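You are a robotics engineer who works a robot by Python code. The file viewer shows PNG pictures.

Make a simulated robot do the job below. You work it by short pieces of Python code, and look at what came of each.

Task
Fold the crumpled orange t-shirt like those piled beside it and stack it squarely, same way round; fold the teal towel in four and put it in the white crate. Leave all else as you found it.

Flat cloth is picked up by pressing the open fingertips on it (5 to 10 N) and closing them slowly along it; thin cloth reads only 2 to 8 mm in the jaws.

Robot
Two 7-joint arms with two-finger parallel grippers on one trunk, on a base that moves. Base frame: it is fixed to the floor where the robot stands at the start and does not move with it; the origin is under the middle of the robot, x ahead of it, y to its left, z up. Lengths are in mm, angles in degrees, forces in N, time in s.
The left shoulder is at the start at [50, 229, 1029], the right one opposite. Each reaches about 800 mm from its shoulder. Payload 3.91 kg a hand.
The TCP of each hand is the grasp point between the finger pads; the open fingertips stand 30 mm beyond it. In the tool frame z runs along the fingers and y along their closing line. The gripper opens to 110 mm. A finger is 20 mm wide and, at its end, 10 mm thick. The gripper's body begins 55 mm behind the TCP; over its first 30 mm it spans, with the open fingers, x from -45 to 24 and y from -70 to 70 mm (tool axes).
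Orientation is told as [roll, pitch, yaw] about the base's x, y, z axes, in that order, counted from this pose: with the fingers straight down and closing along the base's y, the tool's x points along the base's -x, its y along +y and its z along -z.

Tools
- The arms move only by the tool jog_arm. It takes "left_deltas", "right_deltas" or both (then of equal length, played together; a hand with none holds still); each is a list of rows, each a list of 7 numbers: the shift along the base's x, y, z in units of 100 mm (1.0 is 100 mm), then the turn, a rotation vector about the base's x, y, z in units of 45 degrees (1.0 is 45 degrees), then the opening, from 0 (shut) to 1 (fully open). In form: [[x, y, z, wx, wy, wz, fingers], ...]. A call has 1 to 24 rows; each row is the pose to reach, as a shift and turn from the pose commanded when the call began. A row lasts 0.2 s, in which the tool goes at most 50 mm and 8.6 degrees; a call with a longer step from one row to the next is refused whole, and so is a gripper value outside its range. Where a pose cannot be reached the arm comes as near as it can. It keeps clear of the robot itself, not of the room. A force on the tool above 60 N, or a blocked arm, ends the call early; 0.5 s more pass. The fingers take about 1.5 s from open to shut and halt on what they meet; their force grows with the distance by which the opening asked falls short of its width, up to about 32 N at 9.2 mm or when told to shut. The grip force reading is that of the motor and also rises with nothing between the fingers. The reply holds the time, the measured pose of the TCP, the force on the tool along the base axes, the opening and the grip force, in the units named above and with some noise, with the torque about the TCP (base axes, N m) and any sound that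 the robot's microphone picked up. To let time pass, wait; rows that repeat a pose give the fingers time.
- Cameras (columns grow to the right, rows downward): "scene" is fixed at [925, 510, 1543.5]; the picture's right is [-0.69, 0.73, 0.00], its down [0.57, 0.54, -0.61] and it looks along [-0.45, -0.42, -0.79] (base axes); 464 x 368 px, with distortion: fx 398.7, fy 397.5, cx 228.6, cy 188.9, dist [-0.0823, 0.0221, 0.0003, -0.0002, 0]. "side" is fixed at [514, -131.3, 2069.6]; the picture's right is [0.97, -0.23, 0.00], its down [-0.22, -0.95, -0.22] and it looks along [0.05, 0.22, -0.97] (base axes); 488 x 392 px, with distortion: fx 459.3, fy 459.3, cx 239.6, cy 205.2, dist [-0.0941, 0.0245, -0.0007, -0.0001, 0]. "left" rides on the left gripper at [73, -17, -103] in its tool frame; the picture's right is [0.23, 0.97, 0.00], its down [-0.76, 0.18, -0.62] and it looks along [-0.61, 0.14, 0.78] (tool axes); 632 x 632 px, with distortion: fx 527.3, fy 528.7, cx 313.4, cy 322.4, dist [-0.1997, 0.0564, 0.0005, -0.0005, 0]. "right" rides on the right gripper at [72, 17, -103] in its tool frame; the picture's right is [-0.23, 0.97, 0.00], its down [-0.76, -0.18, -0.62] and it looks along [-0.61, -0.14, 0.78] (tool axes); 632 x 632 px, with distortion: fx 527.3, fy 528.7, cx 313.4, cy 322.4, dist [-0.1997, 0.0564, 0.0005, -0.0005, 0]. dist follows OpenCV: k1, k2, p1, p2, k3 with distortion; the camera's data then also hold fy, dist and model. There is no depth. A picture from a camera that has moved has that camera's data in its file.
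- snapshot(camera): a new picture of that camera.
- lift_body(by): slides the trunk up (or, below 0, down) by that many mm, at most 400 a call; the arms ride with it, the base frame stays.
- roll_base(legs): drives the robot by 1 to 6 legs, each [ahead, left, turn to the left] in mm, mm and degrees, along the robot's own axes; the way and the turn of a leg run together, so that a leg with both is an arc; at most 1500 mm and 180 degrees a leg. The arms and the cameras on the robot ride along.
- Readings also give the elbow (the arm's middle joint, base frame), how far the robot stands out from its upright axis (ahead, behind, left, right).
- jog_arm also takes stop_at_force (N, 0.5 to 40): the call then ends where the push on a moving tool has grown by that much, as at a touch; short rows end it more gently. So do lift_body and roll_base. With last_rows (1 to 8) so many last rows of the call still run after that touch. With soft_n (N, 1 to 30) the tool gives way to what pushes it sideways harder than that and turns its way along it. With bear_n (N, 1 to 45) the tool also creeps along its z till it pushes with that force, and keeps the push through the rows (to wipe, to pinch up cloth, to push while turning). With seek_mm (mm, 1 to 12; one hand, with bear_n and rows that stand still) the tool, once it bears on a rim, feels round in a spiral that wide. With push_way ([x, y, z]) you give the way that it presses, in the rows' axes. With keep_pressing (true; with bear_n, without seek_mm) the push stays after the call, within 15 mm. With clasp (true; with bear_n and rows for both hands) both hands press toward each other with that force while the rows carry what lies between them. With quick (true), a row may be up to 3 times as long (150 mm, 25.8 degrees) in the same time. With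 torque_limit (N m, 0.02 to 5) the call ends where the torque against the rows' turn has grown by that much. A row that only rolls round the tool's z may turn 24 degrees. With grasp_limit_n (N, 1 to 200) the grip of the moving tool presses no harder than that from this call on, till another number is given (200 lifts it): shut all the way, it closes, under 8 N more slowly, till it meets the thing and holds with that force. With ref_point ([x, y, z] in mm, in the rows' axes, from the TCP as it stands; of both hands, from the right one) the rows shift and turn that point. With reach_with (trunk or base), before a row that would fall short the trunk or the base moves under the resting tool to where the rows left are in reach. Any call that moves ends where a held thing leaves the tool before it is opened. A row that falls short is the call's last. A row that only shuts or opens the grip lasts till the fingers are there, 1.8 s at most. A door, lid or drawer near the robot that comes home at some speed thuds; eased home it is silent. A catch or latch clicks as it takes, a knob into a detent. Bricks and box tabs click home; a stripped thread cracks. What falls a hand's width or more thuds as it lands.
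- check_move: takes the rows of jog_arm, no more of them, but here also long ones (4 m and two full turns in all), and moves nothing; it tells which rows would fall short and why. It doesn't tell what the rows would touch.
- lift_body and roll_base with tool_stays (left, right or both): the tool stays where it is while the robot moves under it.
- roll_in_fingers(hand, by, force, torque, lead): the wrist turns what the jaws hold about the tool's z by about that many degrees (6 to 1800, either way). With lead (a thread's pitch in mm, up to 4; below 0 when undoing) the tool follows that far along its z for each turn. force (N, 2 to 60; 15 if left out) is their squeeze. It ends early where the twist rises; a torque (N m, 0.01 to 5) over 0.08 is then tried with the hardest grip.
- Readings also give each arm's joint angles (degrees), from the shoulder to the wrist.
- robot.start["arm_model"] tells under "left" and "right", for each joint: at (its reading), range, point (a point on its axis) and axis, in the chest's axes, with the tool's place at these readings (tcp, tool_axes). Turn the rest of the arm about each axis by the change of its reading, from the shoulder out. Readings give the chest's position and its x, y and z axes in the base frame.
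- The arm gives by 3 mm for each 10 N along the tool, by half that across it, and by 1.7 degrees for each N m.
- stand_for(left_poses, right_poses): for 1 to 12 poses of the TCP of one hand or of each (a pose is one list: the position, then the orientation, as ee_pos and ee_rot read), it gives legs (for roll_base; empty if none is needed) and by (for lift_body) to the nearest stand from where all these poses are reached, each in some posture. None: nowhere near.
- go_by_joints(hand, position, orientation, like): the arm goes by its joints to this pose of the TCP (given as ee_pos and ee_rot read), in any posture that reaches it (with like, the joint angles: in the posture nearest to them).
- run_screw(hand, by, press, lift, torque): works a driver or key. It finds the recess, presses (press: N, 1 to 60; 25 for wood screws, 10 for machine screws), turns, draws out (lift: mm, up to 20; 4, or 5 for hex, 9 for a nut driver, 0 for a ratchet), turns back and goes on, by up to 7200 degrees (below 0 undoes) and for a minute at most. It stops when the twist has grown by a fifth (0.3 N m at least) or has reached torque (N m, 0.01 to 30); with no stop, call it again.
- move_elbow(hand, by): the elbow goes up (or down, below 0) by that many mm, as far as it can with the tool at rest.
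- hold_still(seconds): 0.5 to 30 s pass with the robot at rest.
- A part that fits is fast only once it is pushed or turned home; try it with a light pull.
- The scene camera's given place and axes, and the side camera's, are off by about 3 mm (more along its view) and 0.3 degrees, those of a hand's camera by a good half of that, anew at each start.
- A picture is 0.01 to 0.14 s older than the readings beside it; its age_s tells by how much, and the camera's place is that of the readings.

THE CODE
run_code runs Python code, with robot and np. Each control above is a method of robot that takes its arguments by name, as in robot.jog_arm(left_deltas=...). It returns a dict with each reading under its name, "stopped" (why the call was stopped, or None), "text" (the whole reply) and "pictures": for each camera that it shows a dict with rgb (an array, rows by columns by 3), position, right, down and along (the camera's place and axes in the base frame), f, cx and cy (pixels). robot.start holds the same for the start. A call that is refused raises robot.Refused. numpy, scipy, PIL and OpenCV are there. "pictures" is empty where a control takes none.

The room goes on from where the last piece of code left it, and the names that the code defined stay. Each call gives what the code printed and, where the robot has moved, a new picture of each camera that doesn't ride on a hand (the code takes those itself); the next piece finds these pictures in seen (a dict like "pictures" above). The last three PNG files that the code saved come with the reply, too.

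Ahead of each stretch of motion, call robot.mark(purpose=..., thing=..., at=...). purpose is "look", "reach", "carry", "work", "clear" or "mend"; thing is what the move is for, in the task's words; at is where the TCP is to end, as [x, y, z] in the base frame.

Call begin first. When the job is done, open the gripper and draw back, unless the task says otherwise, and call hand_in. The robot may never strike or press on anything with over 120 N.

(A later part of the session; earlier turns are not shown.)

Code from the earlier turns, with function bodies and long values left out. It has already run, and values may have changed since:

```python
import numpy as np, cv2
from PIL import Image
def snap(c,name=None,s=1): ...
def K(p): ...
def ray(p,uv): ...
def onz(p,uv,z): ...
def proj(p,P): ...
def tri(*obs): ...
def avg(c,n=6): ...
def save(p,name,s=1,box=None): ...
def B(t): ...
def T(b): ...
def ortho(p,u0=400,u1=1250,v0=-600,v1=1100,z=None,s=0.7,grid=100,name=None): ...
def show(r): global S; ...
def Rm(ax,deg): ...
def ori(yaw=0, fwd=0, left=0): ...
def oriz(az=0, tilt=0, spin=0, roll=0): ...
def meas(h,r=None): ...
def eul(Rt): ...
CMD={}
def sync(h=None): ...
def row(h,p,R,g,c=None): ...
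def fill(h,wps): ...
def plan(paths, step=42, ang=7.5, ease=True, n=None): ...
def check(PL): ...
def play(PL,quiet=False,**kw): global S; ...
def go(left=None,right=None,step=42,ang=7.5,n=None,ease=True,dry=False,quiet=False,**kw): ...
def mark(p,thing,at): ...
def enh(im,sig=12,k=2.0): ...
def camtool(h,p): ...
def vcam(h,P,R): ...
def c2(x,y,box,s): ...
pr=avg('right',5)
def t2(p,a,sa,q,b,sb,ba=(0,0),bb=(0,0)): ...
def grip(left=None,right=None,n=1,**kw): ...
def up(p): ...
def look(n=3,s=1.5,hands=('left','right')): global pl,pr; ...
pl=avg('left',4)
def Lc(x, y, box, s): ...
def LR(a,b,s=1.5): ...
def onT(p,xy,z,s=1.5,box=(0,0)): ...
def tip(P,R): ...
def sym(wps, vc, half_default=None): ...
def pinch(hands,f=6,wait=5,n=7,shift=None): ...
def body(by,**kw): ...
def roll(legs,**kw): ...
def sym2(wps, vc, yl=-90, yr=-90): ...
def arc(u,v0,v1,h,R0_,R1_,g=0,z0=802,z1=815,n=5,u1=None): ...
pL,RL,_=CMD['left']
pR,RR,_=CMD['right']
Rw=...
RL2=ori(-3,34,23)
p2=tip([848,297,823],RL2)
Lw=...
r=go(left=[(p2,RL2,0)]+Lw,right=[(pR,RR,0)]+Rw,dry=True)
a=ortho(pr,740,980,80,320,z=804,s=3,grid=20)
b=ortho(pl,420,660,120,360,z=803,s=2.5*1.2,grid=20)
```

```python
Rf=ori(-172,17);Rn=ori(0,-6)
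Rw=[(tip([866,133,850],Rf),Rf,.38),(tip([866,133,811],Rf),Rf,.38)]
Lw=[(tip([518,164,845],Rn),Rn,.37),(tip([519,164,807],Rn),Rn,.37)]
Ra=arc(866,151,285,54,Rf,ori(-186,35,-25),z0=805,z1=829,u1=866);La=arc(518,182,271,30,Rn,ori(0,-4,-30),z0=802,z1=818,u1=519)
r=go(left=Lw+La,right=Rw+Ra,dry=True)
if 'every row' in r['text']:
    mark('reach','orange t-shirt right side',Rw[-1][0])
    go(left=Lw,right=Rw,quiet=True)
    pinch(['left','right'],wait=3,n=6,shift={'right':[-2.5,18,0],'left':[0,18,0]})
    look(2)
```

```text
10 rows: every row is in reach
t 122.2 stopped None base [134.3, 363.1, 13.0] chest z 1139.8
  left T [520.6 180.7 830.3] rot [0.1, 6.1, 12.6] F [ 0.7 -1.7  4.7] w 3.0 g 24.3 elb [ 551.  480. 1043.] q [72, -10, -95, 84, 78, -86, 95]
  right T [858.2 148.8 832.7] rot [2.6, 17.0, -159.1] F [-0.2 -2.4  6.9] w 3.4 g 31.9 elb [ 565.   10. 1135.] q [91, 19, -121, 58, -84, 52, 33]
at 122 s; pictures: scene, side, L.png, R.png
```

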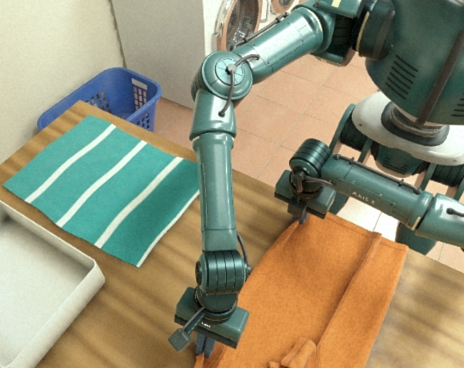

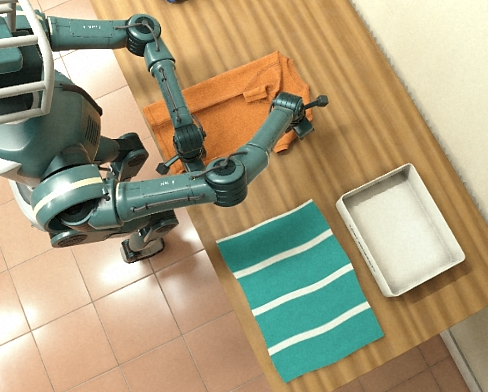

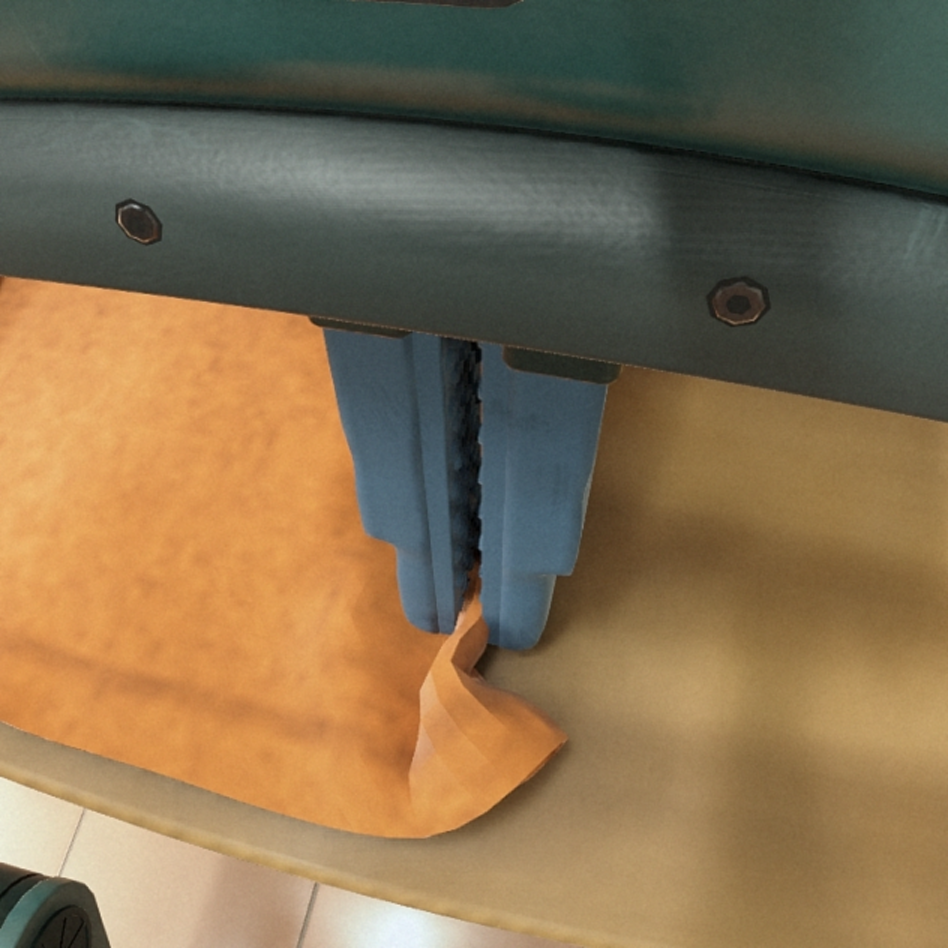

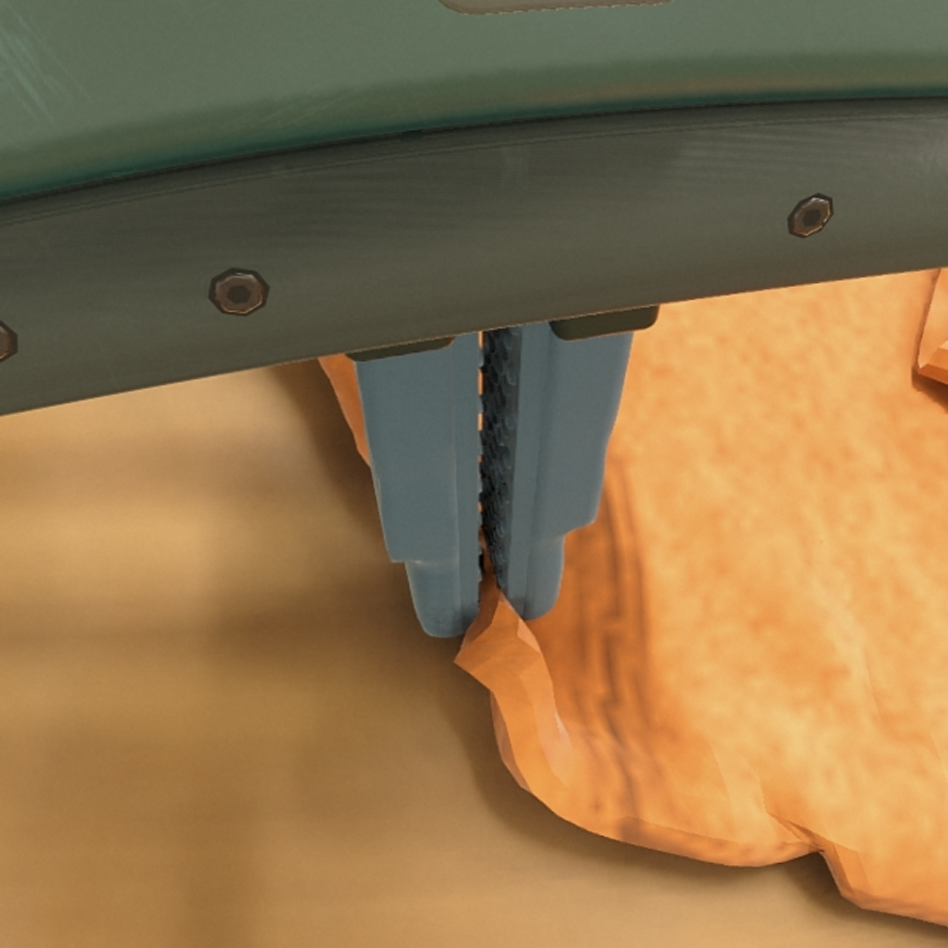

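```python
mark('work','orange t-shirt right side',Ra[-1][0])
go(left=La,right=Ra,step=20,ang=4.5)
look(2);sd=avg('side',3);ortho(sd,430,1080,0,650,z=808,s=1.4,name='o.png')
```

```text
t 125.2 stopped None base [134.3, 363.1, 13.0] chest z 1139.5
  left T [521.4 287.6 841.6] rot [-30.0, 3.8, 11.9] F [ 0.4 -0.6  0.4] w 3.0 g 24.0 elb [ 515.  682. 1010.] q [63, 28, -89, 119, 68, -61, 89]
  right T [848.  298.3 848.1] rot [24.6, 36.5, -164.8] F [-0.  -0.1  0.2] w 3.4 g 30.6 elb [ 568.  162. 1114.] q [87, -9, -123, 49, -115, 71, 79]
at 125 s; pictures: scene, side, L.png, R.png, o.png
```

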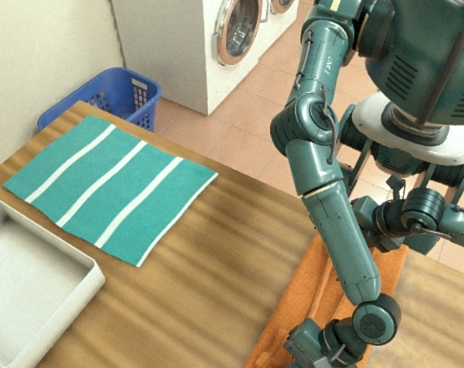

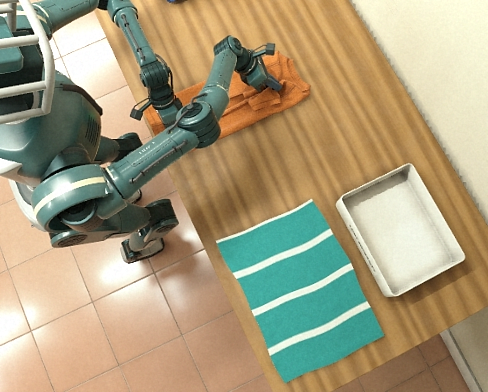

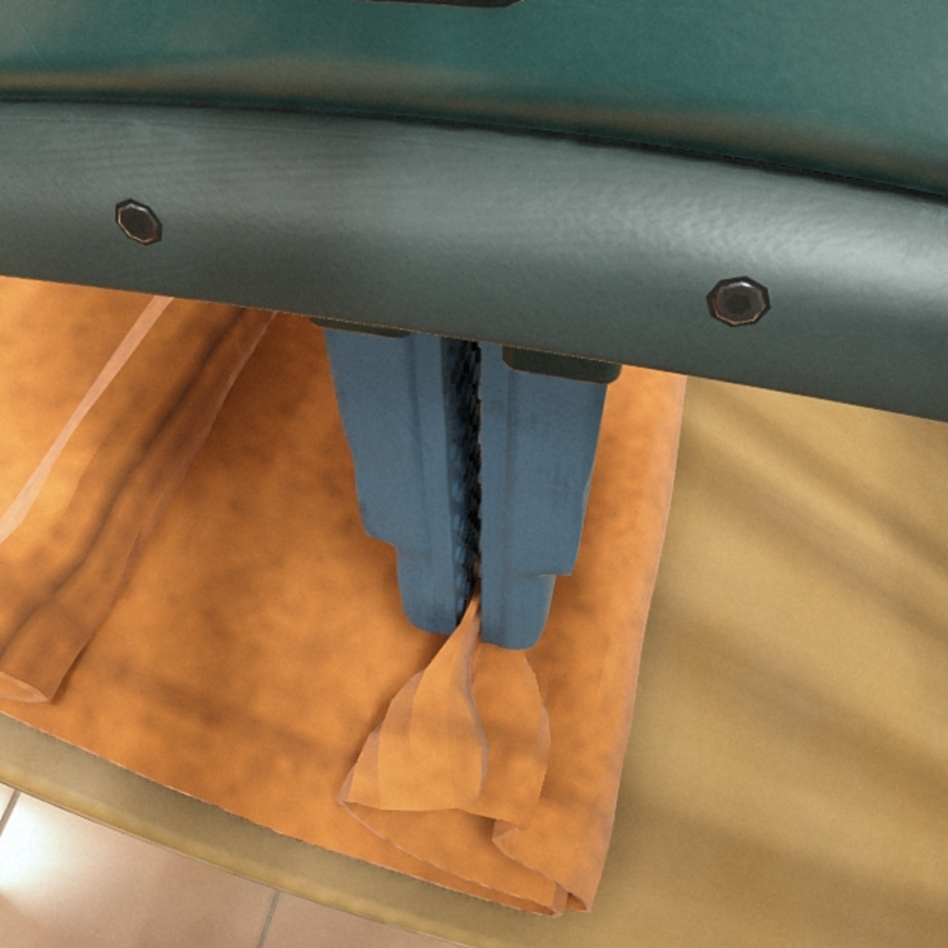

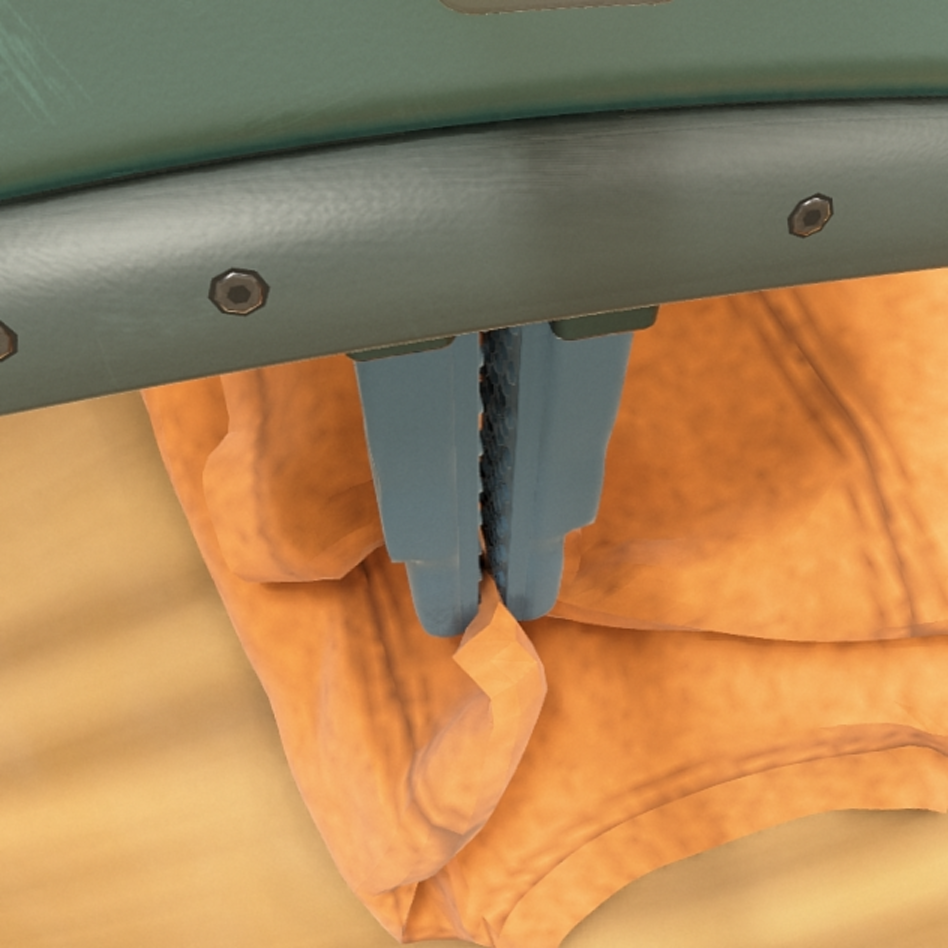

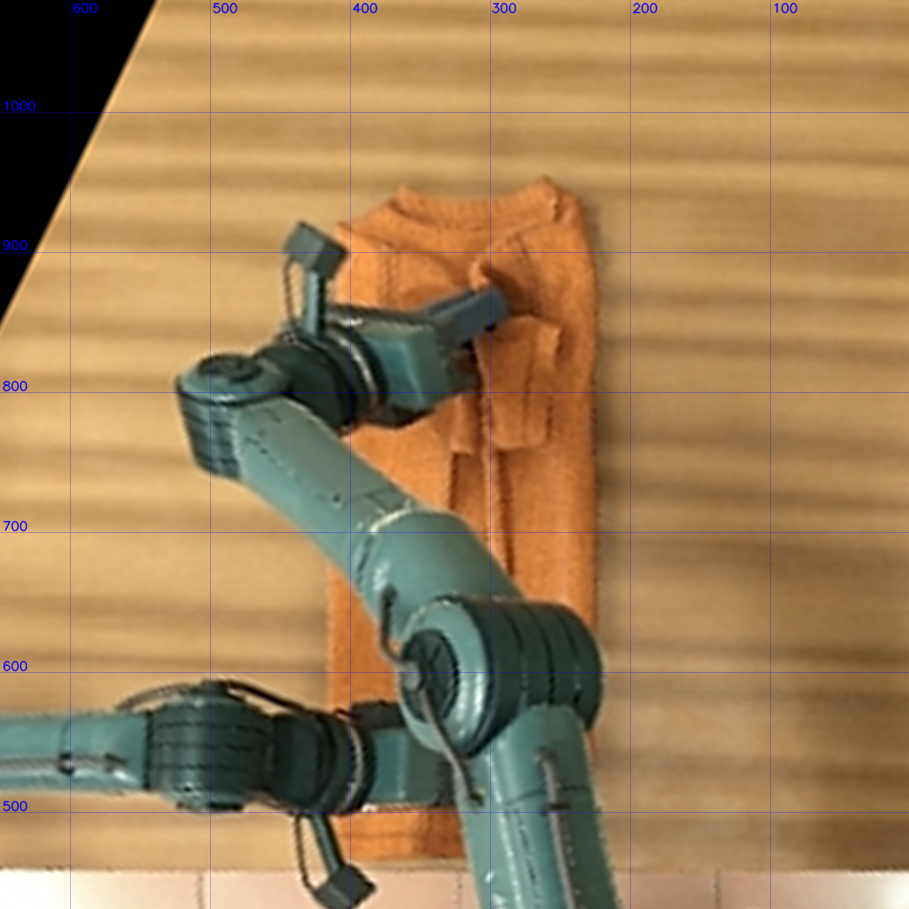

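```python
pL,RL,_=CMD['left'];pR,RR,_=CMD['right']
Lw=[(pL+[0,26,45],RL,.3),([530,400,930],ori(-45,0,-10),.4),([505,402,900],ori(-90),.42)]
Rw=[(pR+[-14,14,50],ori(-186,33,-20),.3),([690,190,975],ori(-140,8,0),.4),([505,243,900],ori(-90,0,8),.42)]
r=go(left=Lw,right=Rw,dry=True)
if 'every row' in r['text']:
    mark('clear','orange t-shirt right side',Rw[0][0])
    grip(0.25,0.25,quiet=True)
    mark('reach','orange t-shirt hem',Rw[-1][0])
    go(left=Lw,right=Rw,step=38,ang=8.3)
    look(3);sd=avg('side',3);ortho(sd,430,1080,0,650,z=808,s=1.4,name='o.png')
```

```text
17 rows: every row is in reach
t 129.9 stopped None base [134.3, 363.1, 13.0] chest z 1139.2
  left T [506.1 403.  897.9] rot [-0.1, -0.1, -77.3] F [ 0.3 -0.2  0.8] w 46.0 g 0.0 elb [ 534.  703. 1101.] q [82, 32, -94, 131, 80, -88, 9]
  right T [503.9 244.4 896.6] rot [0.1, 7.7, -77.2] F [ 0.1 -0.2  0. ] w 46.7 g 0.0 elb [ 529.  -67. 1173.] q [99, 35, -111, 134, -98, 66, 10]
at 130 s; pictures: scene, side, L.png, R.png, o.png
```

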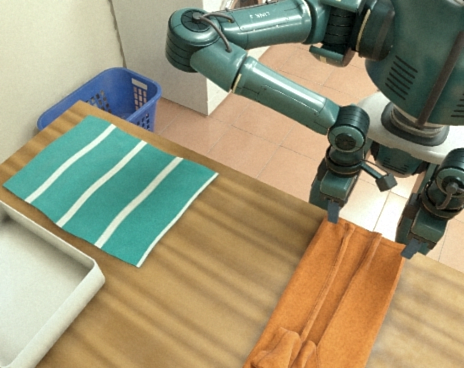

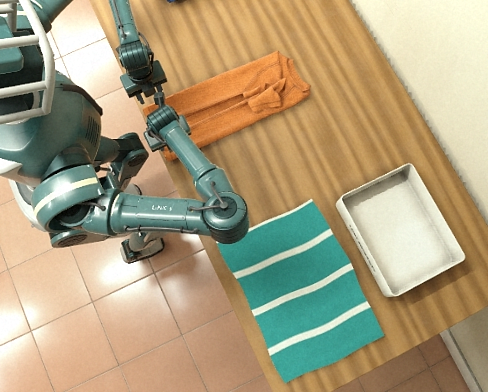

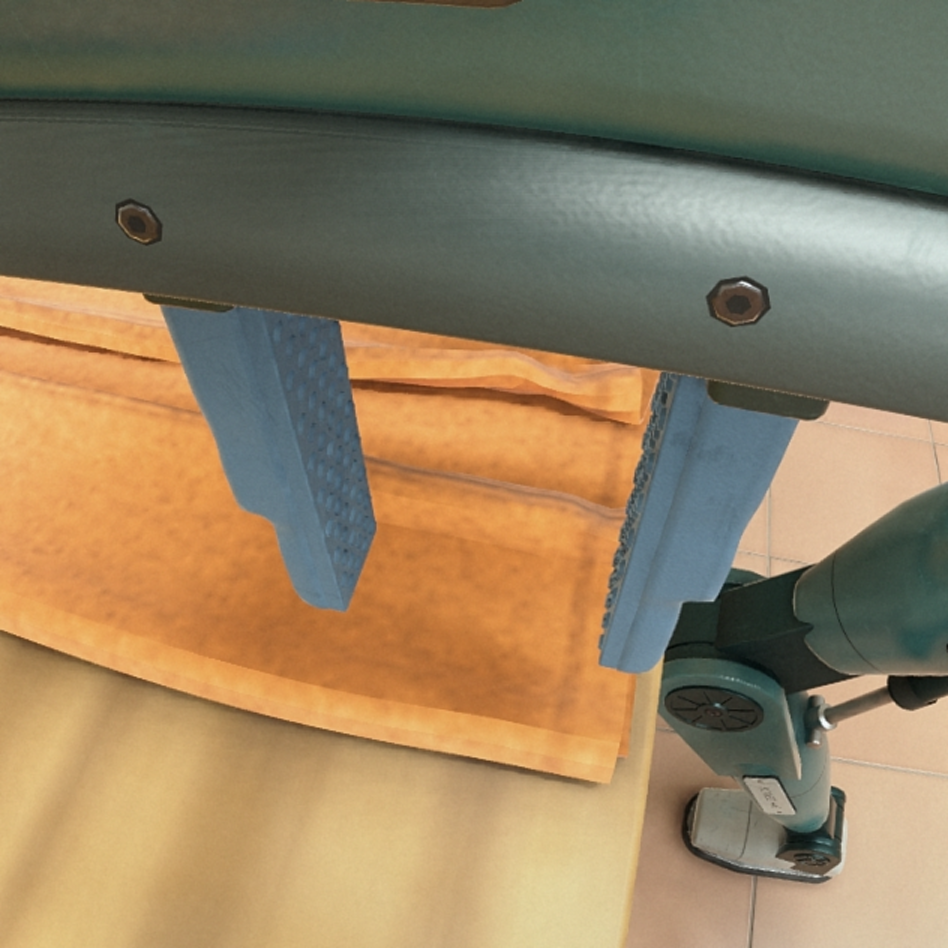

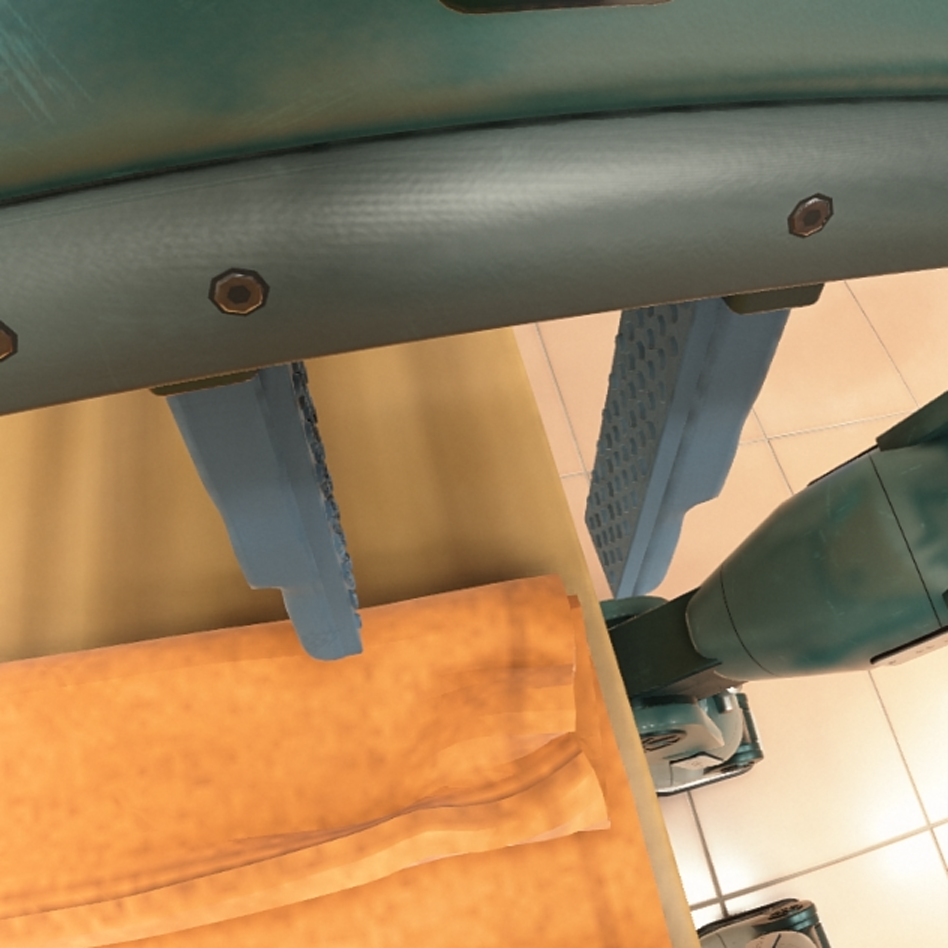

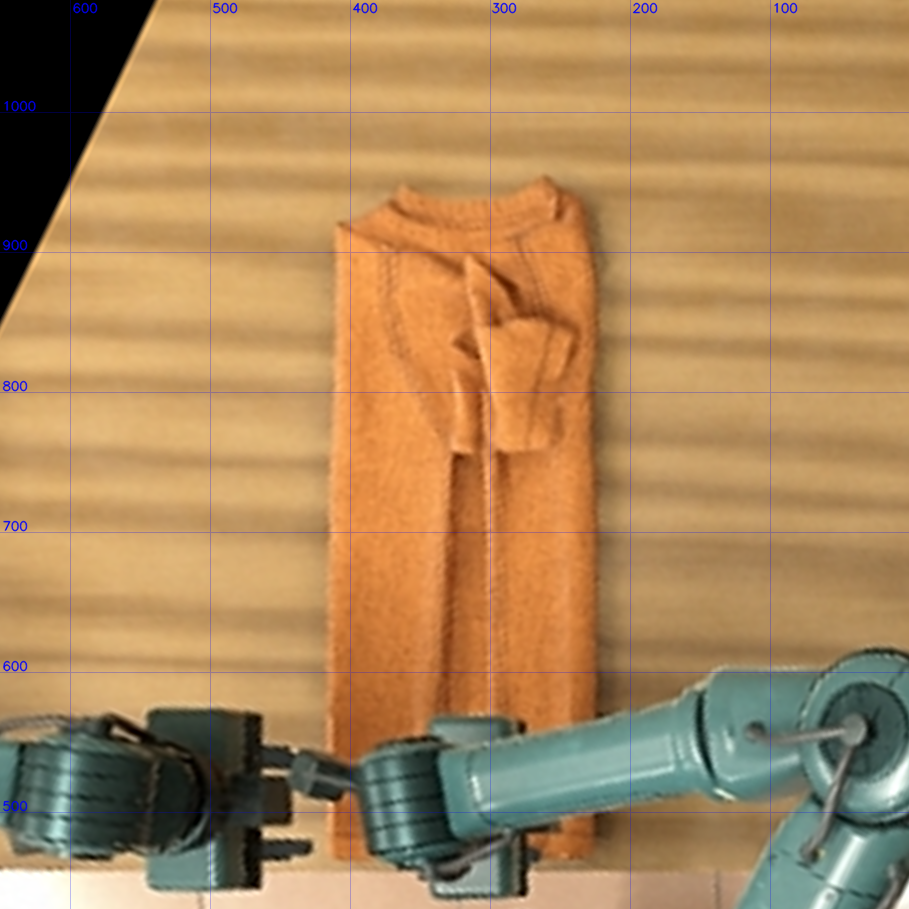

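```python
a=ortho(pl,440,600,280,440,z=804,s=4,grid=20);b=ortho(pr,440,600,200,360,z=804,s=4,grid=20)
Image.fromarray(np.hstack([a,b])).save('o.png')
sc=avg('scene',4);save(sc,'sc.png',6,box=(230,200,420,368))
```

```text
at 130 s; pictures: o.png, sc.png
```

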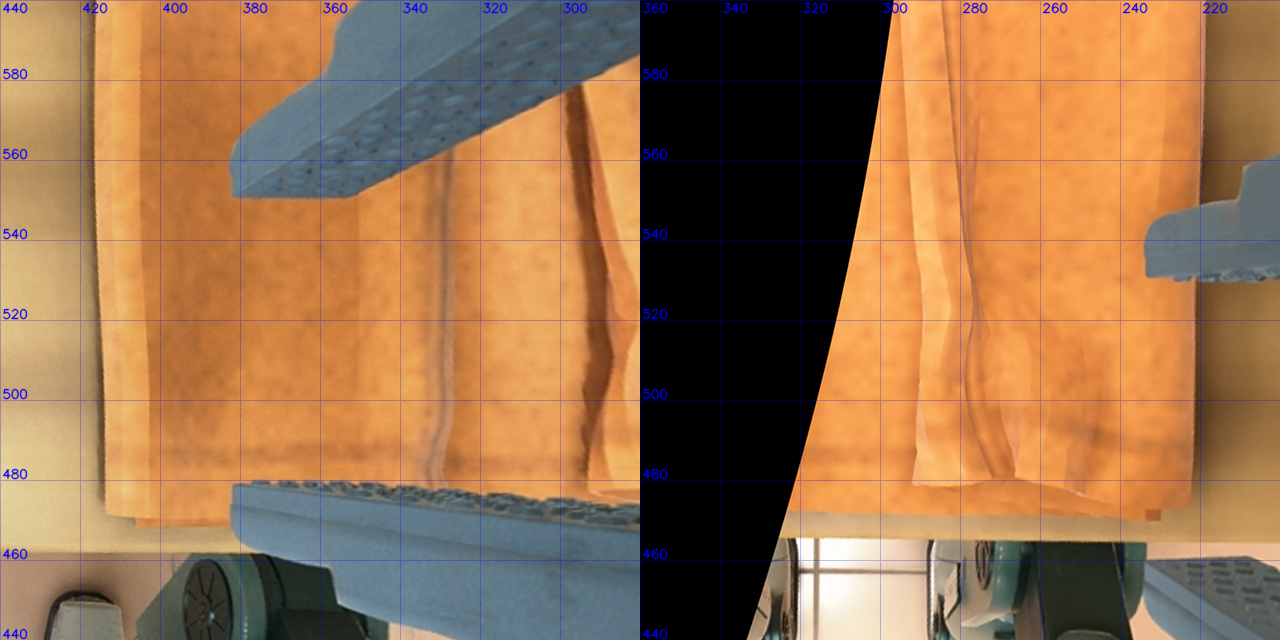

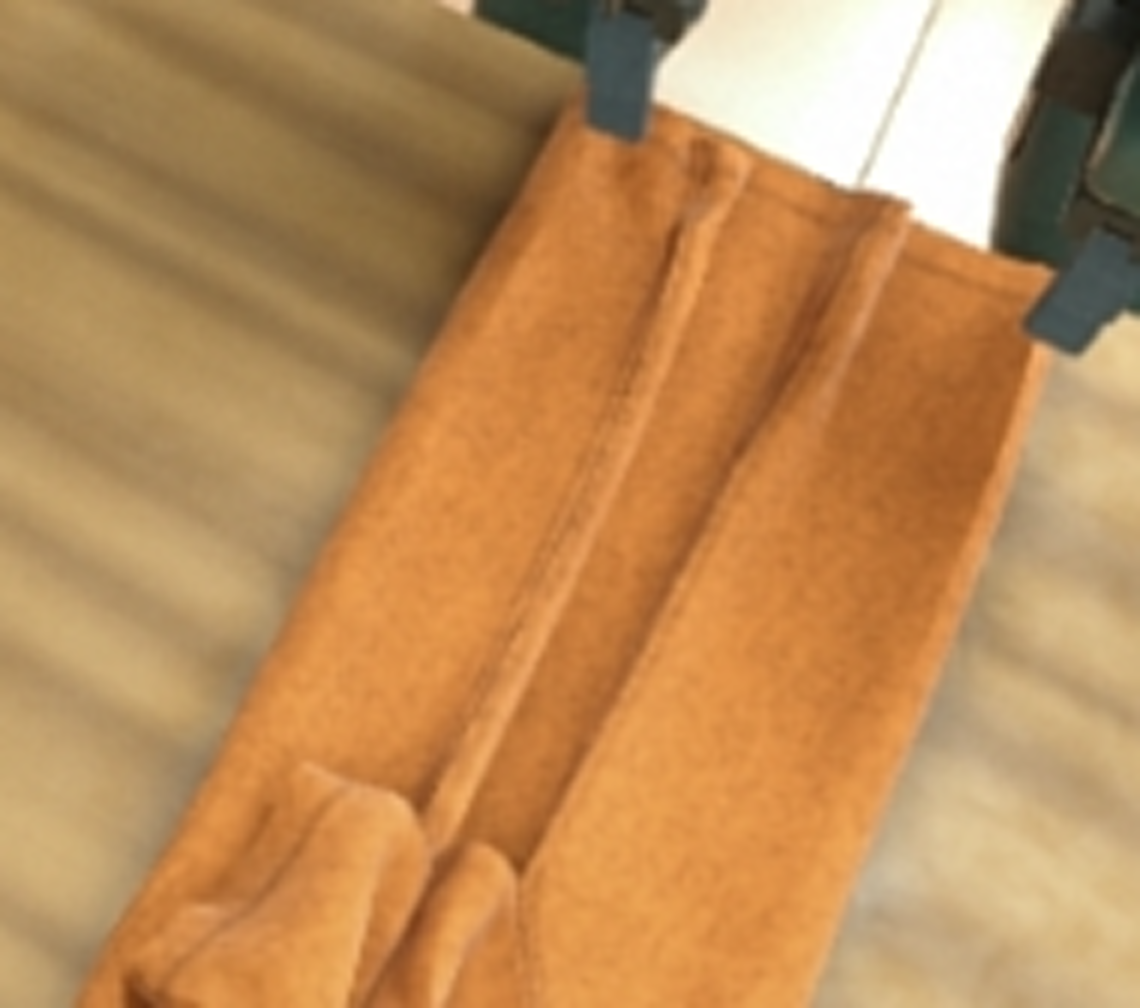

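```python
def sdpt(u,v,z=808): return proj(sd,B([u,v,z]))[0]
for n,a,b in [('Rloop',(400,800),(759,292)),('Rcuff',(303,767),(762,252)),('Lloop',(490,845),(757,322)),('armpit',(525,880),(757,330)),('cufftip',(130,975),(845,240))]:
    X,e=tri((sc,c2(*a,(230,200),6)),(sd,sdpt(*b)));print(n,T(X).round(),e)
save(avg('side',6),'sd.png',10,box=(225,40,320,130))
```

```text
Rloop [755. 281. 829.] [2.0, 2.0]
Rcuff [759. 249. 818.] [1.0, 1.0]
Lloop [754. 311. 829.] [2.5, 2.5]
armpit [755. 323. 819.] [1.6, 1.6]
cufftip [840. 234. 824.] [0.1, 0.1]
at 130 s; pictures: sd.png
```

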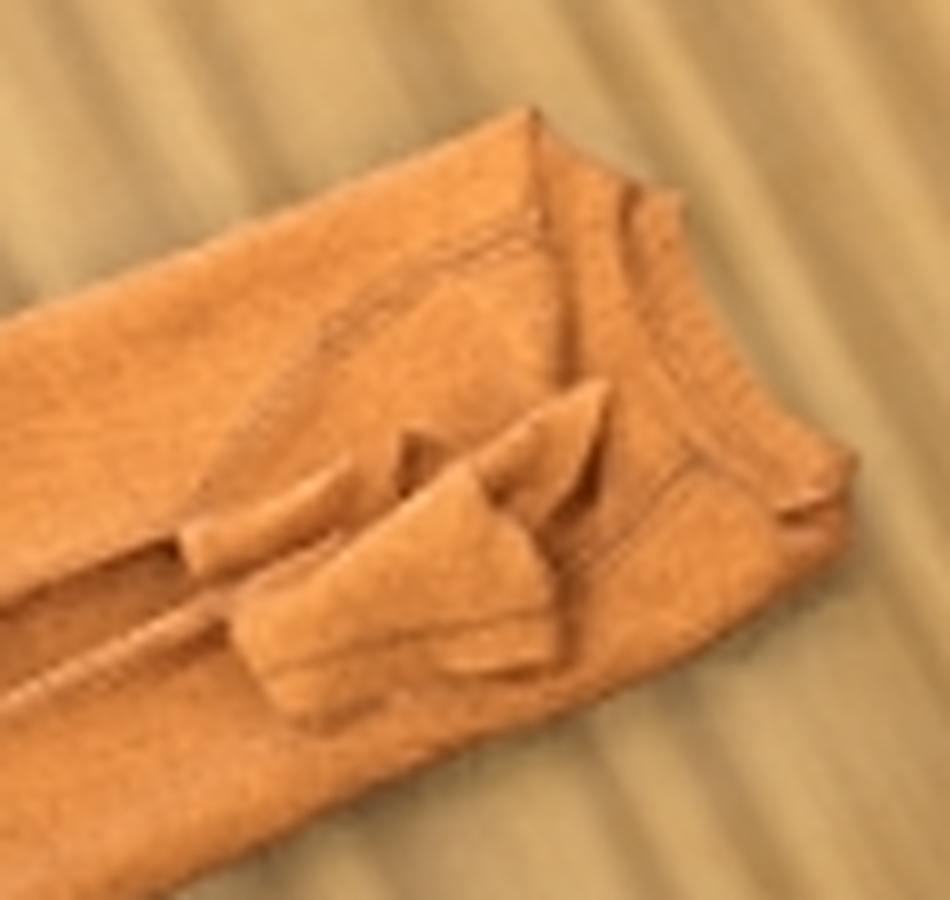

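```python
Ra_=ori(-90,-1,0);Rb_=ori(-90,-1,8)
mark('reach','orange t-shirt hem',[486,394,836])
go(left=[(tip([487,395,845],Ra_),Ra_,.4),(tip([486,394,809],Ra_),Ra_,.4)],right=[(tip([488,243,845],Rb_),Rb_,.4),(tip([488,243,810],Rb_),Rb_,.4)],quiet=True)
pinch(['left','right'],wait=3,n=6,shift={'right':[20,0,0],'left':[20,0,0]})
look(2)
```

```text
t 133.3 stopped None base [134.2, 363.1, 13.0] chest z 1139.9
  left T [506.3 394.9 832. ] rot [-0.8, 0.0, -77.2] F [-1.6 -0.4  5.8] w 4.6 g 31.5 elb [ 533.  691. 1068.] q [76, 30, -102, 126, 70, -82, 8]
  right T [506.6 241.1 833.4] rot [-1.2, 7.7, -77.4] F [-1.9  0.3  5.3] w 3.8 g 23.5 elb [ 536.  -61. 1136.] q [91, 34, -118, 129, -107, 61, 9]
at 133 s; pictures: scene, side, L.png, R.png
```

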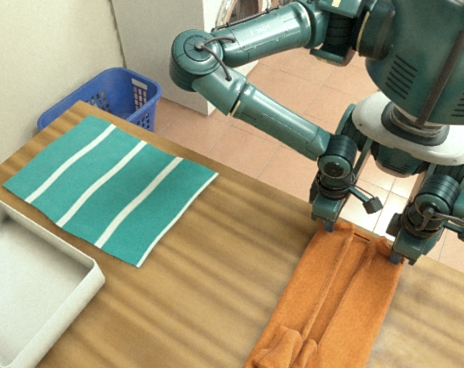

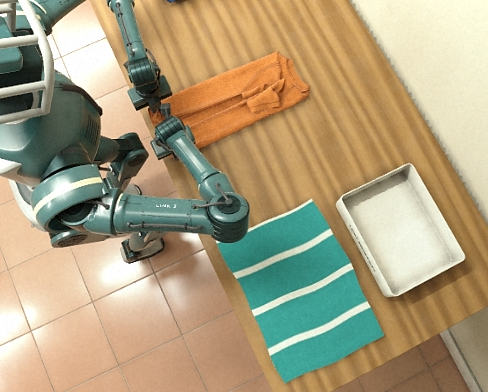

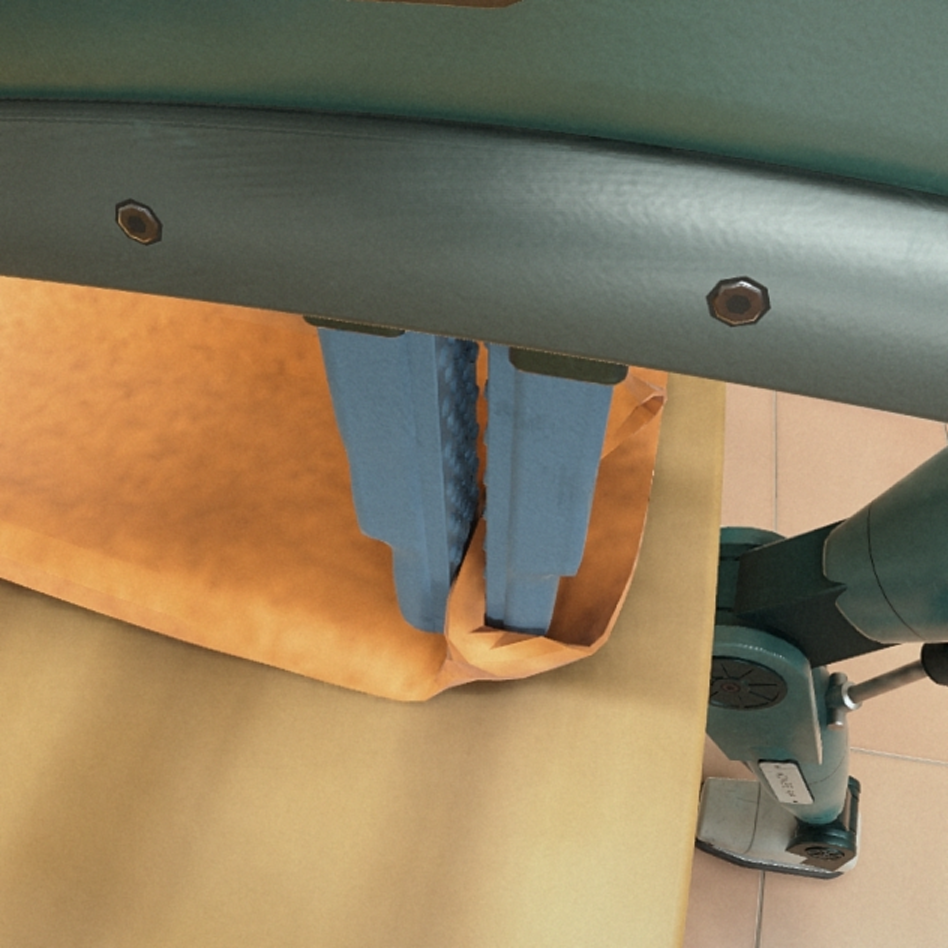

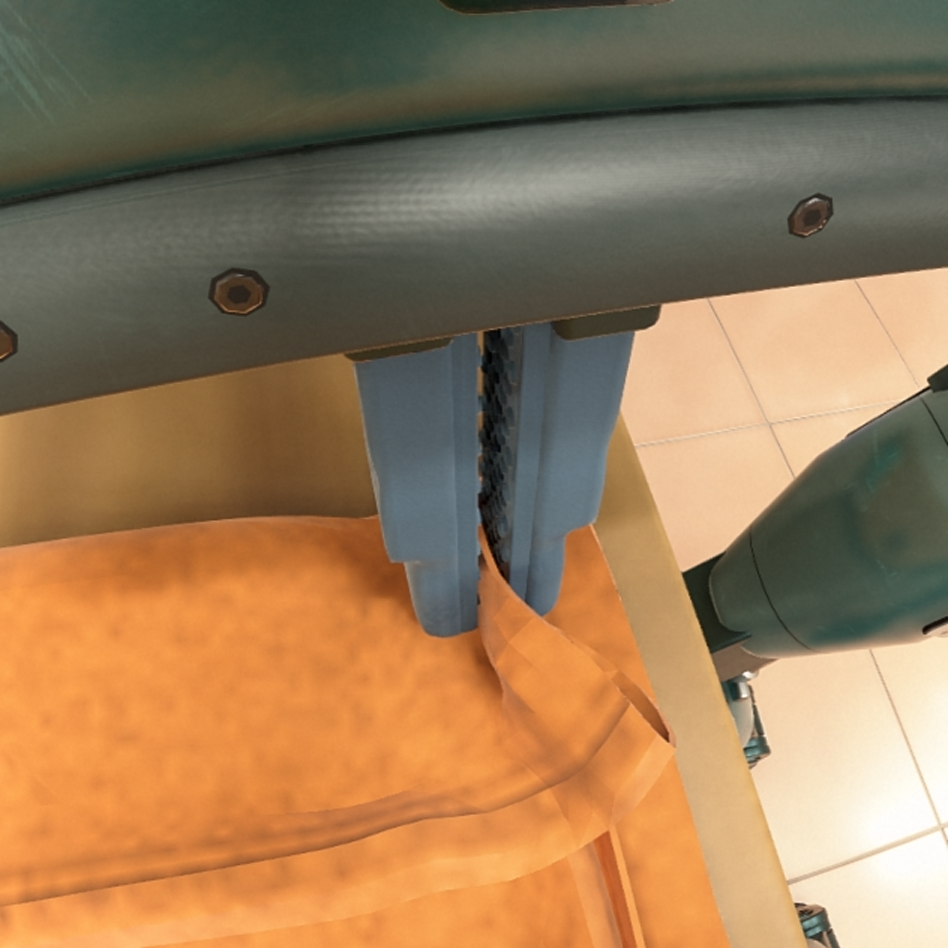

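```python
Ra_=ori(-90,1.5,0)
mark('mend','orange t-shirt hem',[496,397,836])
go(left=[(tip([506,395,809],Ra_),Ra_,.05),(tip([494,397,819],Ra_),Ra_,.33)],right=[(tip([506,244,810],Rb_),Rb_,.05),(tip([495,240,820],Ra_),Ra_,.33)],n=5,ease=False)
look(2)
a=ortho(pl,440,600,280,440,z=804,s=4,grid=20);b=ortho(pr,440,600,200,360,z=804,s=4,grid=20)
Image.fromarray(np.hstack([a,b])).save('o.png')
```

```text
t 134.8 stopped None base [134.3, 363.1, 13.0] chest z 1140.0
  left T [494.8 397.3 847.3] rot [1.2, 0.1, -77.2] F [ 0.  -0.7  0.4] w 35.7 g 0.0 elb [ 534.  692. 1074.] q [77, 30, -101, 130, 69, -85, 12]
  right T [495.4 239.5 847.9] rot [1.9, 0.1, -76.9] F [ 0.2 -0.   0. ] w 36.1 g 0.1 elb [ 549.  -34. 1150.] q [94, 28, -117, 132, -107, 69, 17]
at 135 s; pictures: scene, side, L.png, R.png, o.png
```

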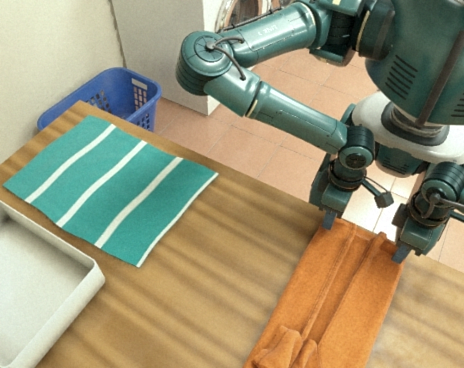

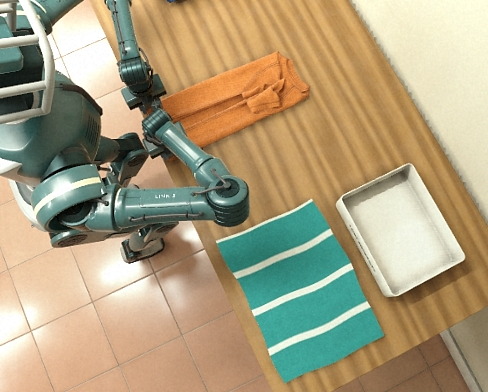

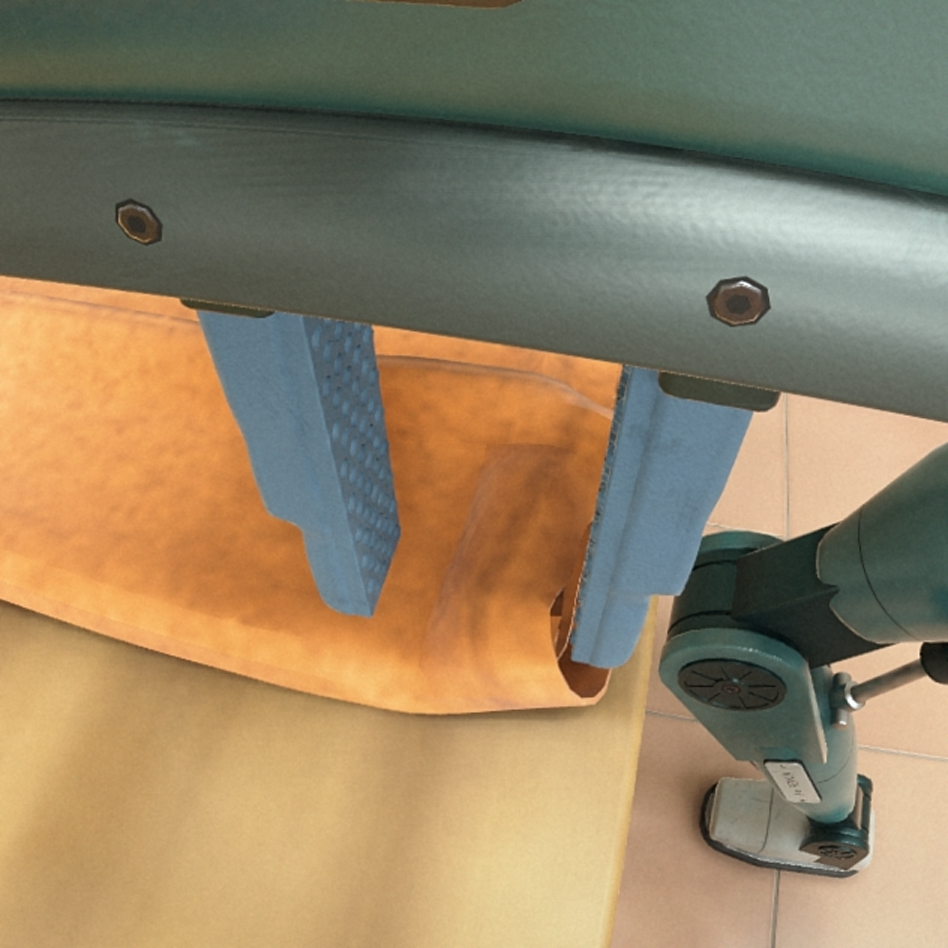

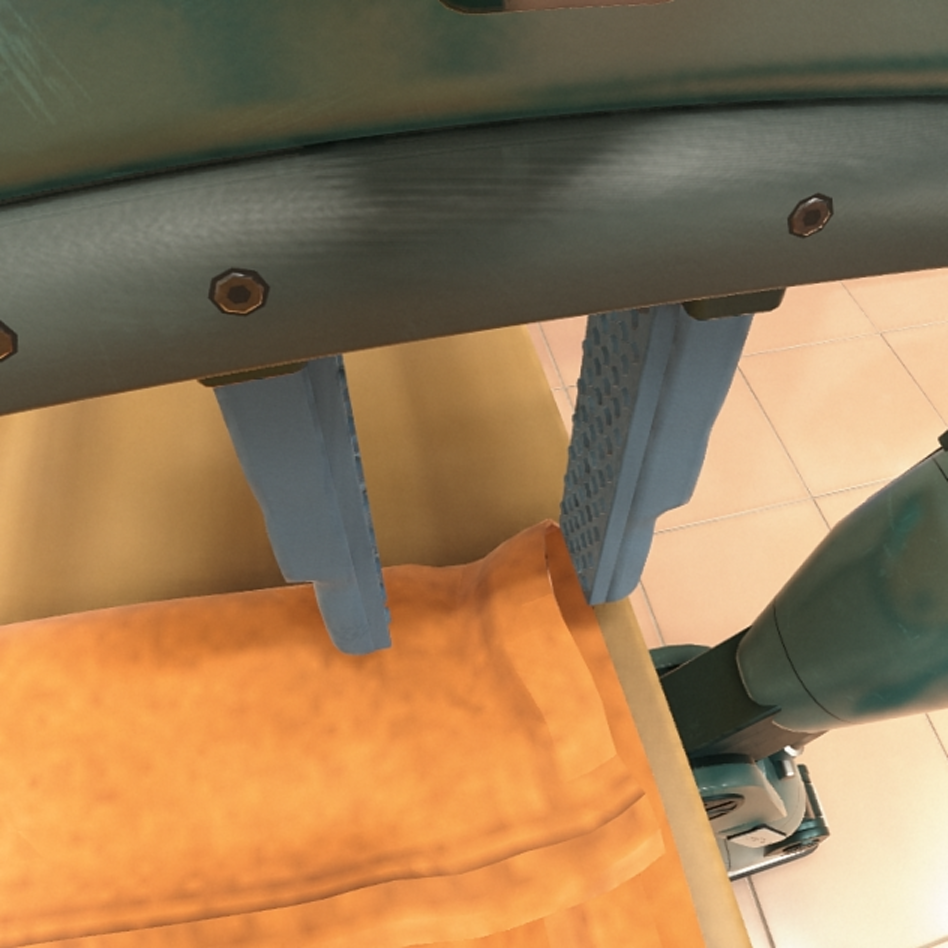

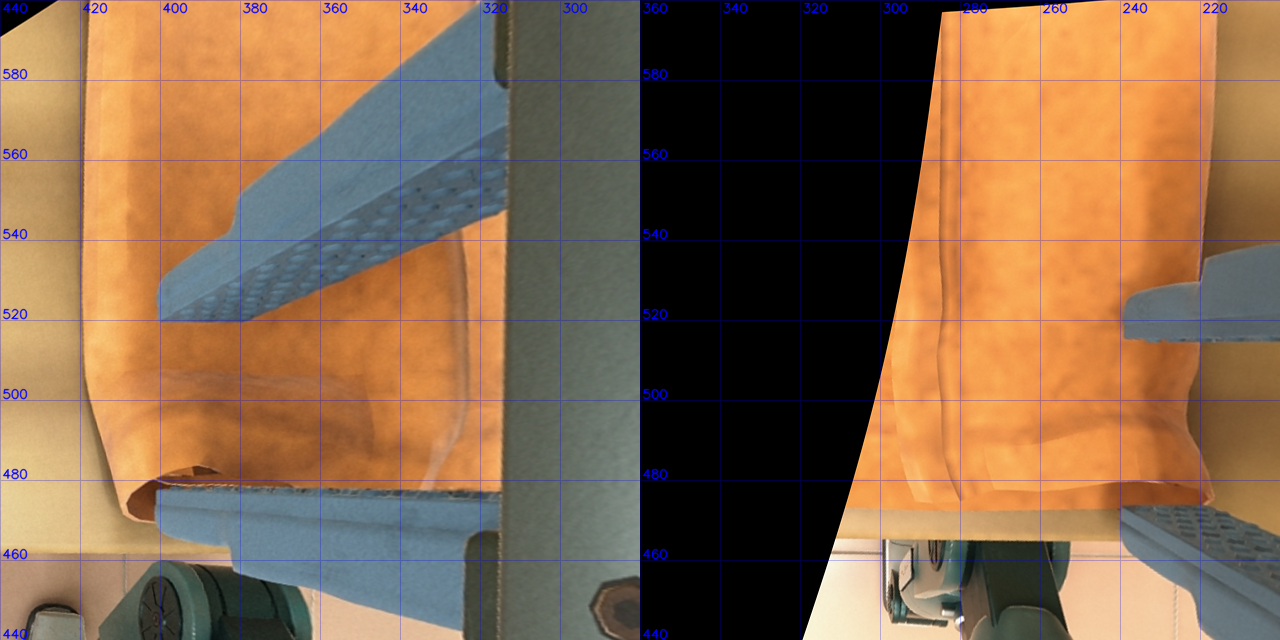

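```python
go(left=[(tip([497,396,807],Ra_),Ra_,.33)],right=[(tip([499.5,241,808],Ra_),Ra_,.33)],quiet=True)
pinch(['left','right'],f=8,wait=4,n=6,shift={'right':[14,0,0],'left':[14,0,0]})
look(2)
```

```text
t 137.9 stopped None base [134.3, 363.1, 13.0] chest z 1139.8
  left T [510.3 396.3 831.8] rot [1.2, 0.1, -77.3] F [-1.8 -0.8  7.8] w 7.2 g 6.5 elb [ 533.  692. 1068.] q [76, 30, -102, 126, 68, -83, 9]
  right T [513.  240.9 832.3] rot [1.5, 0.1, -76.7] F [-2.  -0.4  7.6] w 8.0 g 6.1 elb [ 550.  -33. 1141.] q [92, 28, -118, 127, -107, 68, 13]
at 138 s; pictures: scene, side, L.png, R.png
```

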